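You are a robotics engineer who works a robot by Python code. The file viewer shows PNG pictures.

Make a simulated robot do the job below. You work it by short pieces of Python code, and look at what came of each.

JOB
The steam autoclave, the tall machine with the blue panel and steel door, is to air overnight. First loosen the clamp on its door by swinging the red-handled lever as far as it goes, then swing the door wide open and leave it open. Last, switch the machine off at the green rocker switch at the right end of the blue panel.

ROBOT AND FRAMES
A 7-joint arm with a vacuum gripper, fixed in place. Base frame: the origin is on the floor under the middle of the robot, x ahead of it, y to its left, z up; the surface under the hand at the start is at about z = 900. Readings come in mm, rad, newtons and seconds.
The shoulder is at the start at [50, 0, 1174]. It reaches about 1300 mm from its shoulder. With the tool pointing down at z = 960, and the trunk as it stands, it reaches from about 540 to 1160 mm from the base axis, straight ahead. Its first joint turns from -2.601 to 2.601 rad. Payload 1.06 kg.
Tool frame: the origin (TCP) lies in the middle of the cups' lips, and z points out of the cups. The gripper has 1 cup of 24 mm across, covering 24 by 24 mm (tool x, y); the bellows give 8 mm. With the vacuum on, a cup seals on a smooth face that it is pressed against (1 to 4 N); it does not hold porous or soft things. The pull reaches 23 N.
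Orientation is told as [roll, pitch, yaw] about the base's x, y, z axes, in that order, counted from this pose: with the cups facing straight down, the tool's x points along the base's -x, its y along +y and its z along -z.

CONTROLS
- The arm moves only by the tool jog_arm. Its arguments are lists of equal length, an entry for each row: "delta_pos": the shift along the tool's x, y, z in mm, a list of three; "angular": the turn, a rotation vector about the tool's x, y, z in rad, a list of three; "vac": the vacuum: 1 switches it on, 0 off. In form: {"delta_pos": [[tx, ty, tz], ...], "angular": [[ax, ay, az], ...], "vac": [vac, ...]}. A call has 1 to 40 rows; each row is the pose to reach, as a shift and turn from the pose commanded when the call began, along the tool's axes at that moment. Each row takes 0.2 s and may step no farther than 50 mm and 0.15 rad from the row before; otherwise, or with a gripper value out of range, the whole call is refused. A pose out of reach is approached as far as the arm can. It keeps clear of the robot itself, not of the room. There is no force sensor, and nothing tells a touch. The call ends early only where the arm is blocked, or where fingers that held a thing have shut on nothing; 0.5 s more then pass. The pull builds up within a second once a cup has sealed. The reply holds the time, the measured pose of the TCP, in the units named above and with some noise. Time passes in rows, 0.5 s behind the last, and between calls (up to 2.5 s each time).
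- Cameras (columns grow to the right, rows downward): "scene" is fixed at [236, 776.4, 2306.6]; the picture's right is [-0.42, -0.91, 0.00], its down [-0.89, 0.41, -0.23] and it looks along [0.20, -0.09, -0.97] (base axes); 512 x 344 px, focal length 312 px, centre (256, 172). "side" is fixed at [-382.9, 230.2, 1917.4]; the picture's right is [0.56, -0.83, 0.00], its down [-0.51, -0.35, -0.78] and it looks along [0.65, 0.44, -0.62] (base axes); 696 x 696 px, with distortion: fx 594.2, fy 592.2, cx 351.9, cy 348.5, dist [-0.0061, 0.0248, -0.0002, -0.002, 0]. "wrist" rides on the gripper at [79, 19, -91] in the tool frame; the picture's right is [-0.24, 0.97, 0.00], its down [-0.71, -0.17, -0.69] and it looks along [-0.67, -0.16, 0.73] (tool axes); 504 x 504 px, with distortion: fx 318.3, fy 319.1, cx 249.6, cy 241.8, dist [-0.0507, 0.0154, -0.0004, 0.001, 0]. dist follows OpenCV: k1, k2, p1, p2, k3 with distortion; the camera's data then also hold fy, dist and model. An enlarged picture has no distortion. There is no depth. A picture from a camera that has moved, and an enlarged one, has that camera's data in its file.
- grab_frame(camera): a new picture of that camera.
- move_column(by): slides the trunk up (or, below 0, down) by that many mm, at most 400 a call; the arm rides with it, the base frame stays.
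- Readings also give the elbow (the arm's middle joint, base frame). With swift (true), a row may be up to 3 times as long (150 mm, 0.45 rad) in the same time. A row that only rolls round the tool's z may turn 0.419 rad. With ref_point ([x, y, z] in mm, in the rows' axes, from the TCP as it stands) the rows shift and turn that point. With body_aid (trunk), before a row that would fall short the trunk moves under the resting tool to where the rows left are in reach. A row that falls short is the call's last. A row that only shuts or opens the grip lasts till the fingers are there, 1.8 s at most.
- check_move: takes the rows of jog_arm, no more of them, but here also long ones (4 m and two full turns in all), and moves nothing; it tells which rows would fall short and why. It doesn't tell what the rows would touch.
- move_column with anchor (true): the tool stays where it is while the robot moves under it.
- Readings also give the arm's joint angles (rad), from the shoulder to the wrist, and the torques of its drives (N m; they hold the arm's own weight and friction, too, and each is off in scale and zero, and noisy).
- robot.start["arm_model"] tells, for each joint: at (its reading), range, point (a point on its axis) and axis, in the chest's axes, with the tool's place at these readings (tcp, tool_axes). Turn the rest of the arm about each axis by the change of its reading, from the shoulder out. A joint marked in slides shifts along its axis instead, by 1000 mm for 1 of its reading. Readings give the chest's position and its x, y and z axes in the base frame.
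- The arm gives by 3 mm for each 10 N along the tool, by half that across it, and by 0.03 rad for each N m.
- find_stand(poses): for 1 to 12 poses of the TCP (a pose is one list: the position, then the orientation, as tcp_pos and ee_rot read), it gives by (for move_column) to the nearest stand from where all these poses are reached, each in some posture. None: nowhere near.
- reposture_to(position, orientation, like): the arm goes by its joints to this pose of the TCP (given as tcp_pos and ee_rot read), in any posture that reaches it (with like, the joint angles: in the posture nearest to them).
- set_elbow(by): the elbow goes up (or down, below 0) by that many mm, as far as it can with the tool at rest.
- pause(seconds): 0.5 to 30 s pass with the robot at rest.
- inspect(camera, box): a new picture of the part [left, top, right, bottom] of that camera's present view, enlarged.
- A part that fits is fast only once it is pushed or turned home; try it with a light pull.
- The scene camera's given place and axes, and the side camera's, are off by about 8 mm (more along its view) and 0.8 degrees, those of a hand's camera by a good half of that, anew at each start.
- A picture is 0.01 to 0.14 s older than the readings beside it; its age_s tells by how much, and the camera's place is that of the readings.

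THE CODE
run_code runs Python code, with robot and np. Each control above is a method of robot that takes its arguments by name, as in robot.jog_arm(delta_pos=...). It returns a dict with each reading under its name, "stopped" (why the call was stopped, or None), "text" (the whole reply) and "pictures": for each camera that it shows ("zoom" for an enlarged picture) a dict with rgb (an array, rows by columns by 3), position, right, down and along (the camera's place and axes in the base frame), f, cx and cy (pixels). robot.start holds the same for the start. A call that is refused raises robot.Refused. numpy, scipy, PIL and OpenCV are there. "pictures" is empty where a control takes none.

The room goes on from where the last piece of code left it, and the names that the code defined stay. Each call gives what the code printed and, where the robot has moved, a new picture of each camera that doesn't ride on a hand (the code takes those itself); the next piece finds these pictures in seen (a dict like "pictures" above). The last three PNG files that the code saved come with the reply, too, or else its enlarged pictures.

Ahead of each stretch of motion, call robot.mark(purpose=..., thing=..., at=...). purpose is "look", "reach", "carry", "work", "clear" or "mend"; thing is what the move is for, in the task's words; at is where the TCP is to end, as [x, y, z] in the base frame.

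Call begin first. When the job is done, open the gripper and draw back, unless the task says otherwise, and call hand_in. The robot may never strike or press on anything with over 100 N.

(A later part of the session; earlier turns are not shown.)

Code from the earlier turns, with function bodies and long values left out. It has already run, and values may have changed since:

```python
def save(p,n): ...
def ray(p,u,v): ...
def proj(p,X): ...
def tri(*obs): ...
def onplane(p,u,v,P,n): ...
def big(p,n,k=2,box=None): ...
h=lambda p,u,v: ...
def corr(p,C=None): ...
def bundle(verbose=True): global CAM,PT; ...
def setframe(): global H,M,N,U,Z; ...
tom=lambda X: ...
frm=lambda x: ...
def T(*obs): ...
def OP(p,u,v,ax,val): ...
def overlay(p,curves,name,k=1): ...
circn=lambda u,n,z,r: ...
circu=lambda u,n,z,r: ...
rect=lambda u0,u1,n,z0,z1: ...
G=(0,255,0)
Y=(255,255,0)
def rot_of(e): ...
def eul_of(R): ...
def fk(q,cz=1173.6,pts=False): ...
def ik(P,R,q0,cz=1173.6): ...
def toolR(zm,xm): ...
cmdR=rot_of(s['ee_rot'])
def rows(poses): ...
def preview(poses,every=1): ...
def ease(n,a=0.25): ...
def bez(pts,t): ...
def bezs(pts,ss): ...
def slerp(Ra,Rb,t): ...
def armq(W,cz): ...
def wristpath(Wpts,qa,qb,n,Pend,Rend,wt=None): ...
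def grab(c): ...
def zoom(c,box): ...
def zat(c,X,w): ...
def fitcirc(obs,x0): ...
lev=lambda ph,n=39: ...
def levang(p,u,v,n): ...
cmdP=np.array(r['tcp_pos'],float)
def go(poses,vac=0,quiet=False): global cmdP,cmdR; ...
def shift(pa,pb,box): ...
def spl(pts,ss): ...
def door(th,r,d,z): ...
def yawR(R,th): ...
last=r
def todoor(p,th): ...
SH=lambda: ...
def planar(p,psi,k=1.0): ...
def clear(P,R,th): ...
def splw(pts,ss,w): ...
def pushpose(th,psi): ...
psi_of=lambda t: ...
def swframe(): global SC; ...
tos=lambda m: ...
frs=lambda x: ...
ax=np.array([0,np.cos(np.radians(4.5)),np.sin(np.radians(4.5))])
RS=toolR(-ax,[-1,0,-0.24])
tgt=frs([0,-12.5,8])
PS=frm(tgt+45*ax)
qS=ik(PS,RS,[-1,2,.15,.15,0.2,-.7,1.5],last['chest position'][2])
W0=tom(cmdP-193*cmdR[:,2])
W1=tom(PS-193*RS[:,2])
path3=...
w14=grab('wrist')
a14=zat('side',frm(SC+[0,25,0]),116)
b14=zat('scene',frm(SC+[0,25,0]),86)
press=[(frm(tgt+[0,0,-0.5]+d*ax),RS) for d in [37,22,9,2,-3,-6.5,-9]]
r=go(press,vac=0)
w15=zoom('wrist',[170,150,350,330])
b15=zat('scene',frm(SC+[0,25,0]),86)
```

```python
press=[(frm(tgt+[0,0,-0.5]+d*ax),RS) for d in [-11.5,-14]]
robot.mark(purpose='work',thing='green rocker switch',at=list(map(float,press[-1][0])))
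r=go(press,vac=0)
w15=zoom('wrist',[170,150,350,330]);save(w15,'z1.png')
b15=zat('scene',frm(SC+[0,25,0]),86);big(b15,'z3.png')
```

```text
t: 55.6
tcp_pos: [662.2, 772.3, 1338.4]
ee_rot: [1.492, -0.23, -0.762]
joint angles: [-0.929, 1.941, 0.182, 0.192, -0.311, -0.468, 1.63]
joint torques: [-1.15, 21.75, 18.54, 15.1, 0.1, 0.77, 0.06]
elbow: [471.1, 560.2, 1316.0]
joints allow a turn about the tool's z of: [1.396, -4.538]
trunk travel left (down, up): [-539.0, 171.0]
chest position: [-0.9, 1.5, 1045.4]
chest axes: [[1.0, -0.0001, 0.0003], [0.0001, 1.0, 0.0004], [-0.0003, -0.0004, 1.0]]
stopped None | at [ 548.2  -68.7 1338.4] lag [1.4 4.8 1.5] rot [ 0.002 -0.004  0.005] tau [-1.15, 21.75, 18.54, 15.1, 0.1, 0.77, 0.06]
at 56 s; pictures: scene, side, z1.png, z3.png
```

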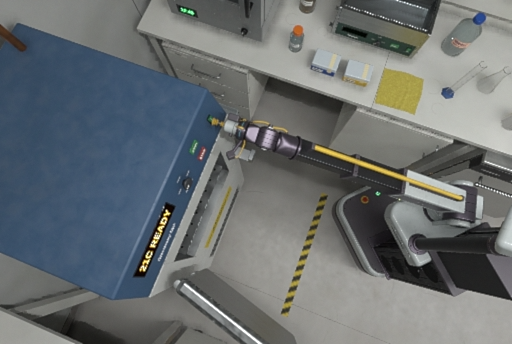

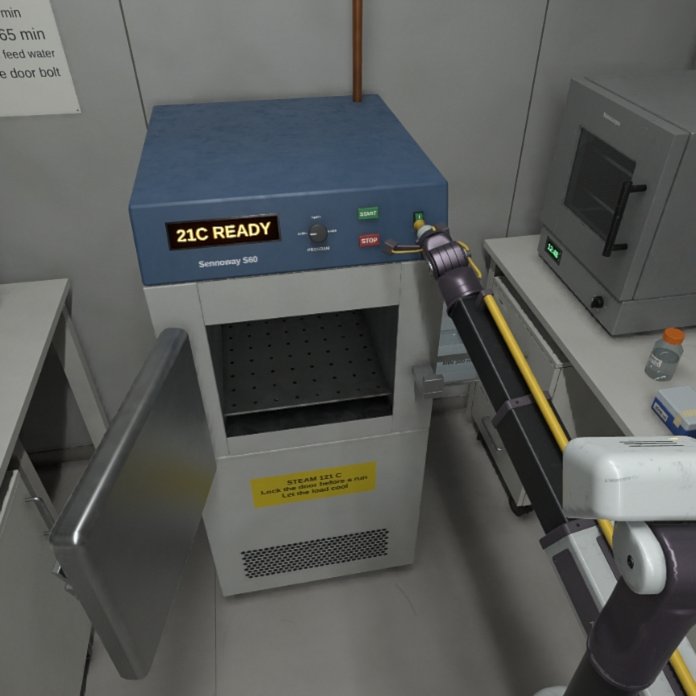

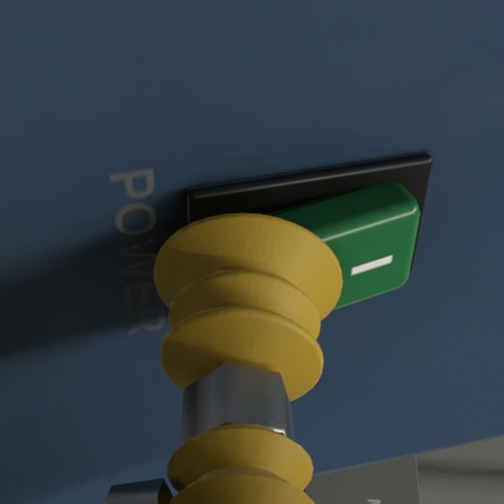

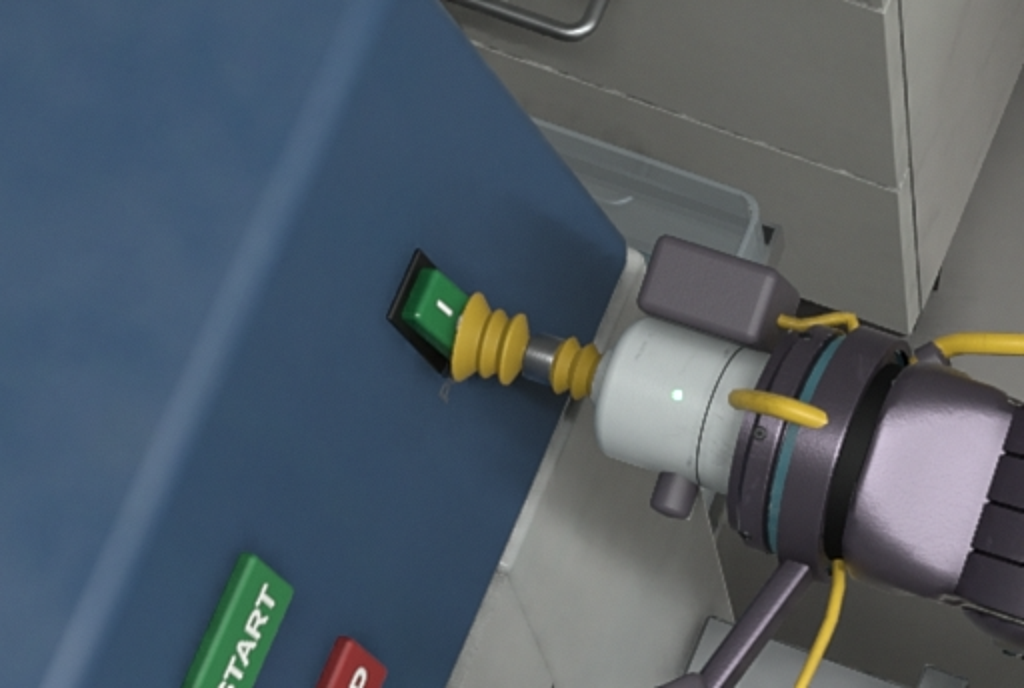

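```python
press=[(frm(tgt+[-0.5,0,dz]+d*ax),RS) for d,dz in [(-15.5,-2.8),(-17,-5)]]
robot.mark(purpose='work',thing='green rocker switch',at=list(map(float,press[-1][0])))
r=go(press,vac=0)
w15=zoom('wrist',[170,150,350,330]);save(w15,'z1.png')
b15=zat('scene',frm(SC+[0,25,0]),86);big(b15,'z3.png')
```

```text
t: 56.5
tcp_pos: [661.7, 775.7, 1331.7]
ee_rot: [1.496, -0.232, -0.763]
joint angles: [-0.929, 1.934, 0.182, 0.192, -0.318, -0.457, 1.635]
joint torques: [0.52, 21.57, 19.66, 15.96, -0.16, 0.42, 0.16]
elbow: [471.3, 563.3, 1311.7]
joints allow a turn about the tool's z of: [1.396, -4.538]
trunk travel left (down, up): [-539.0, 171.0]
chest position: [-1.0, -0.5, 1044.0]
chest axes: [[1.0, 0.0001, 0.0005], [-0.0001, 1.0, 0.0004], [-0.0005, -0.0004, 1.0]]
stopped None | at [ 545.5  -70.7 1331.7] lag [-0.9  5.7 -0.5] rot [ 0.006 -0.002  0.005] tau [0.52, 21.57, 19.66, 15.96, -0.16, 0.42, 0.16]
at 57 s; pictures: scene, side, z1.png, z3.png
```

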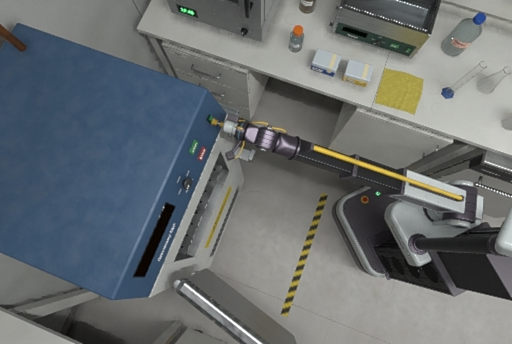

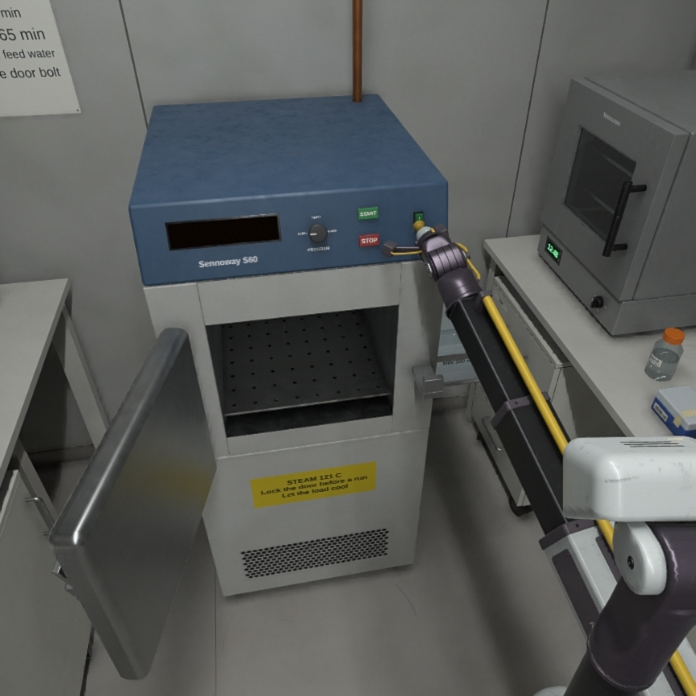

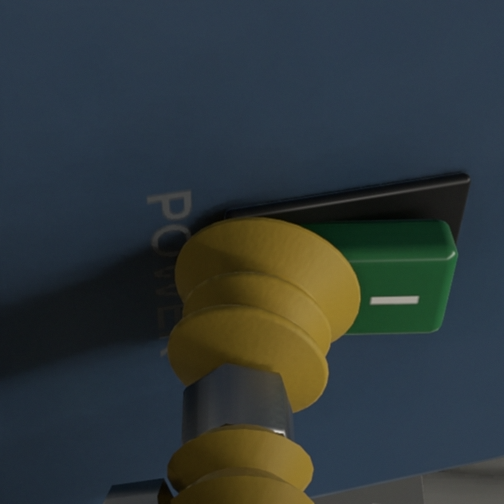

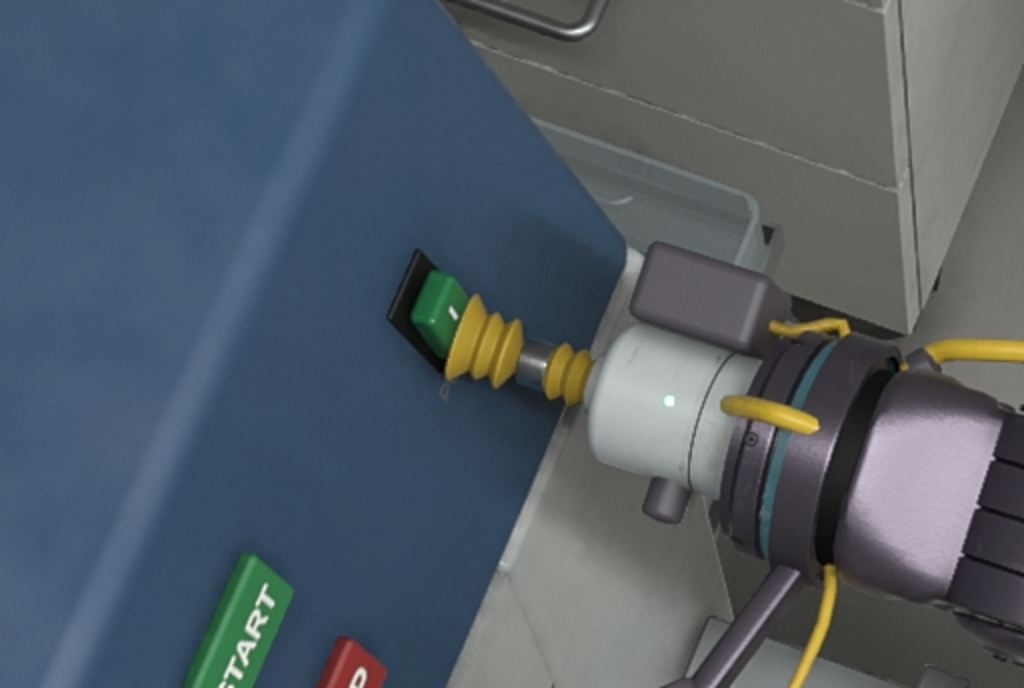

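```python
p0=tom(cmdP)
back=[(frm(p0+np.array([0,190,-12])*t),RS) for t in [0.04,0.13,0.3,0.52,0.74,0.92,1.0]]
robot.mark(purpose='clear',thing='green rocker switch',at=list(map(float,back[-1][0])))
r=go(back,vac=0)
a16=zat('side',frm(SC+[0,25,0]),116);b16=zat('scene',frm(SC+[0,25,0]),86);big(b16,'z1.png')
a17=zat('side',frm(door(105,465,40,1000)),170)
L=np.radians(75)
def lv(rr,d): return door(105,465.5-rr*np.cos(L),d,974.5-rr*np.sin(L))
overlay(a17,[(np.array([lv(0,37),lv(-120,37)]),G),(np.array([lv(-8,59),lv(158,59)]),Y)],'z2.png')
save(a16,'z3.png')
```

```text
t: 58.3
tcp_pos: [530.6, 644.6, 1322.1]
ee_rot: [1.49, -0.23, -0.764]
joint angles: [-0.974, 2.016, 0.094, 0.105, -0.356, -0.553, 1.662]
joint torques: [-0.91, 17.28, 14.84, 10.85, -0.12, 0.23, 0.18]
elbow: [348.1, 432.9, 1292.9]
joints allow a turn about the tool's z of: [1.222, -4.538]
trunk travel left (down, up): [-539.0, 171.0]
chest position: [-0.6, 0.0, 1044.0]
chest axes: [[1.0, 0.0, 0.0001], [0.0, 1.0, -0.0001], [-0.0001, 0.0001, 1.0]]
stopped None | at [ 545.4  114.7 1322.1] lag [-0.9  1.1  1.9] rot [-0.    -0.004  0.002] tau [-0.91, 17.28, 14.84, 10.85, -0.12, 0.23, 0.18]
at 58 s; pictures: scene, side, z1.png, z2.png, z3.png
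```

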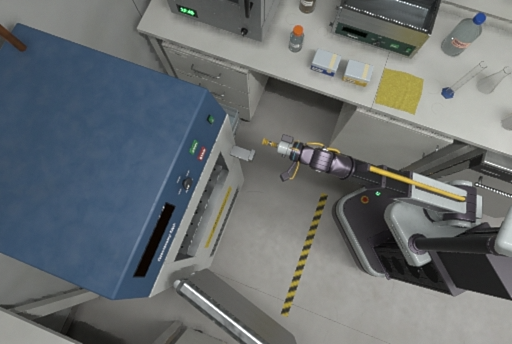

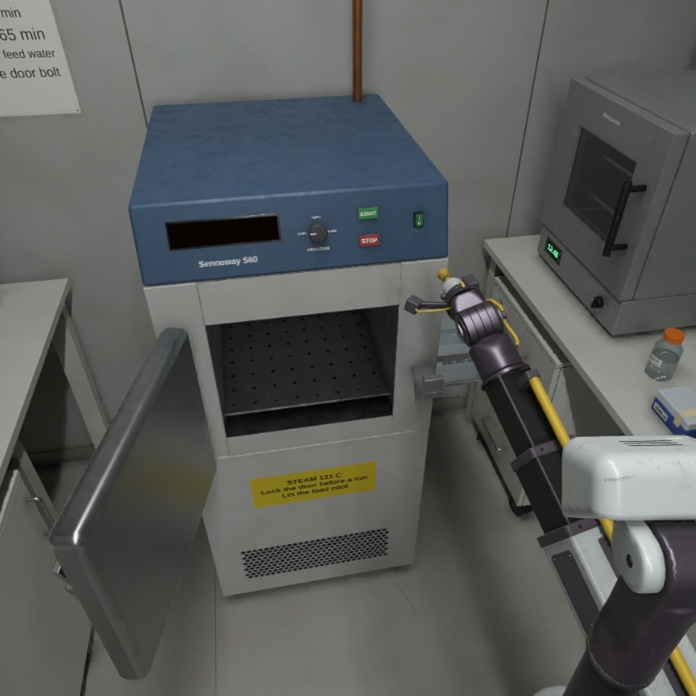

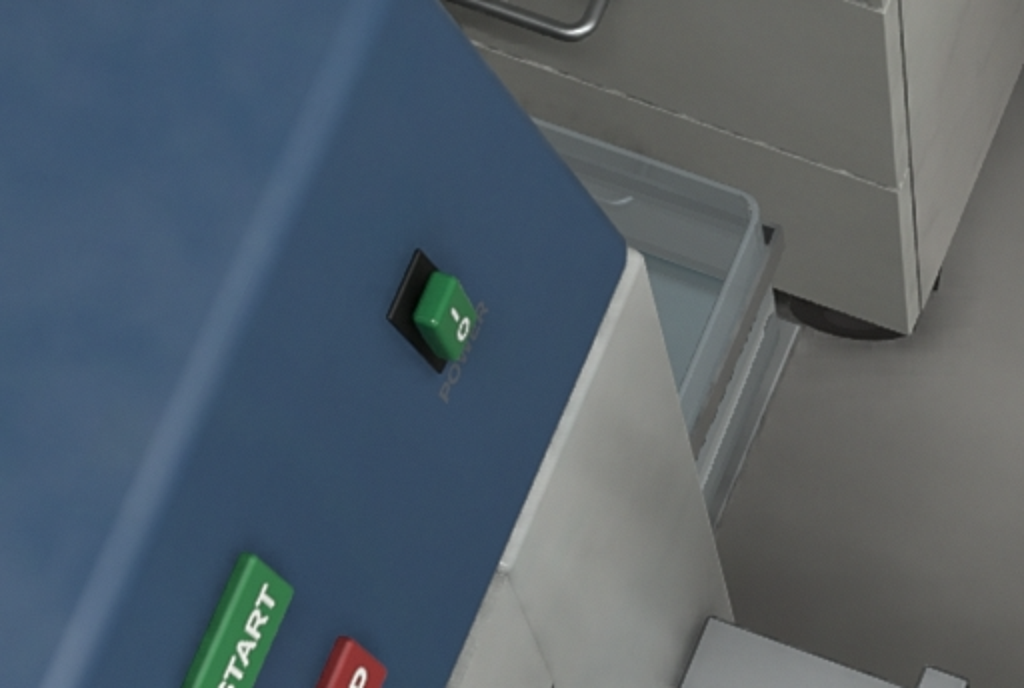

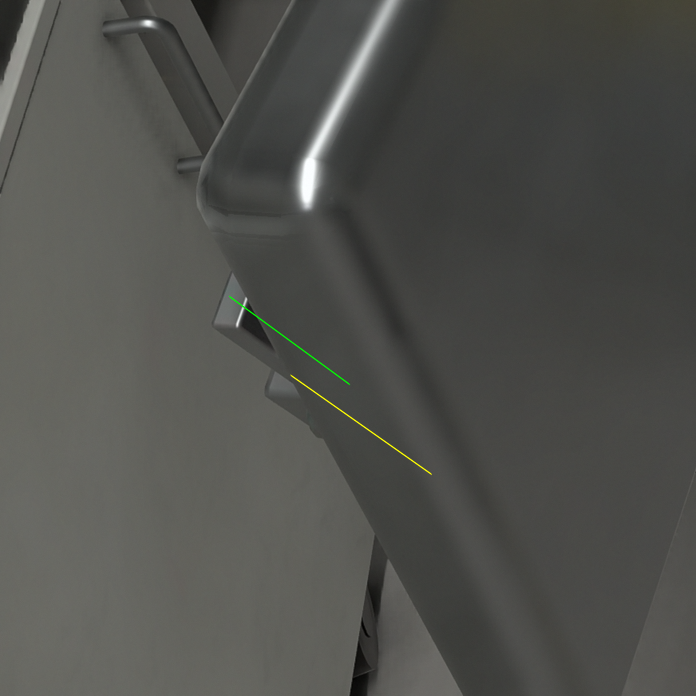

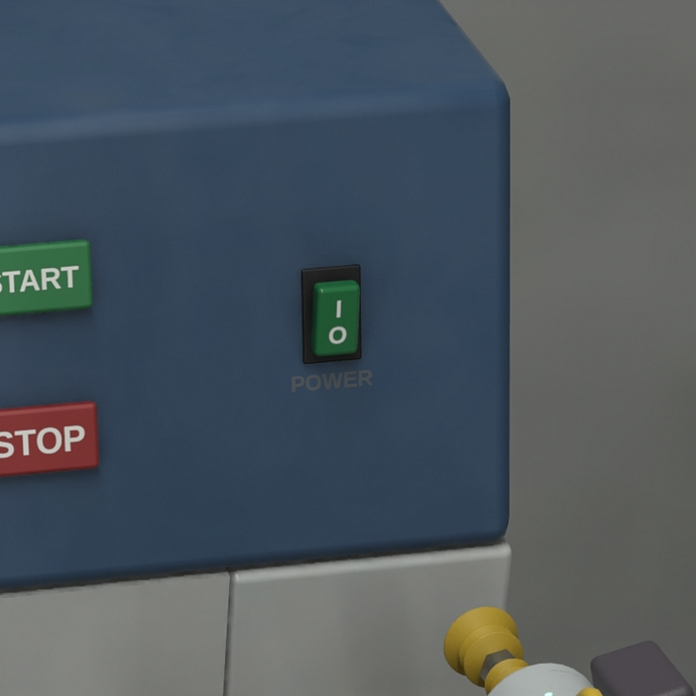

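Request:
hand_in()

```text
Handed in.
```

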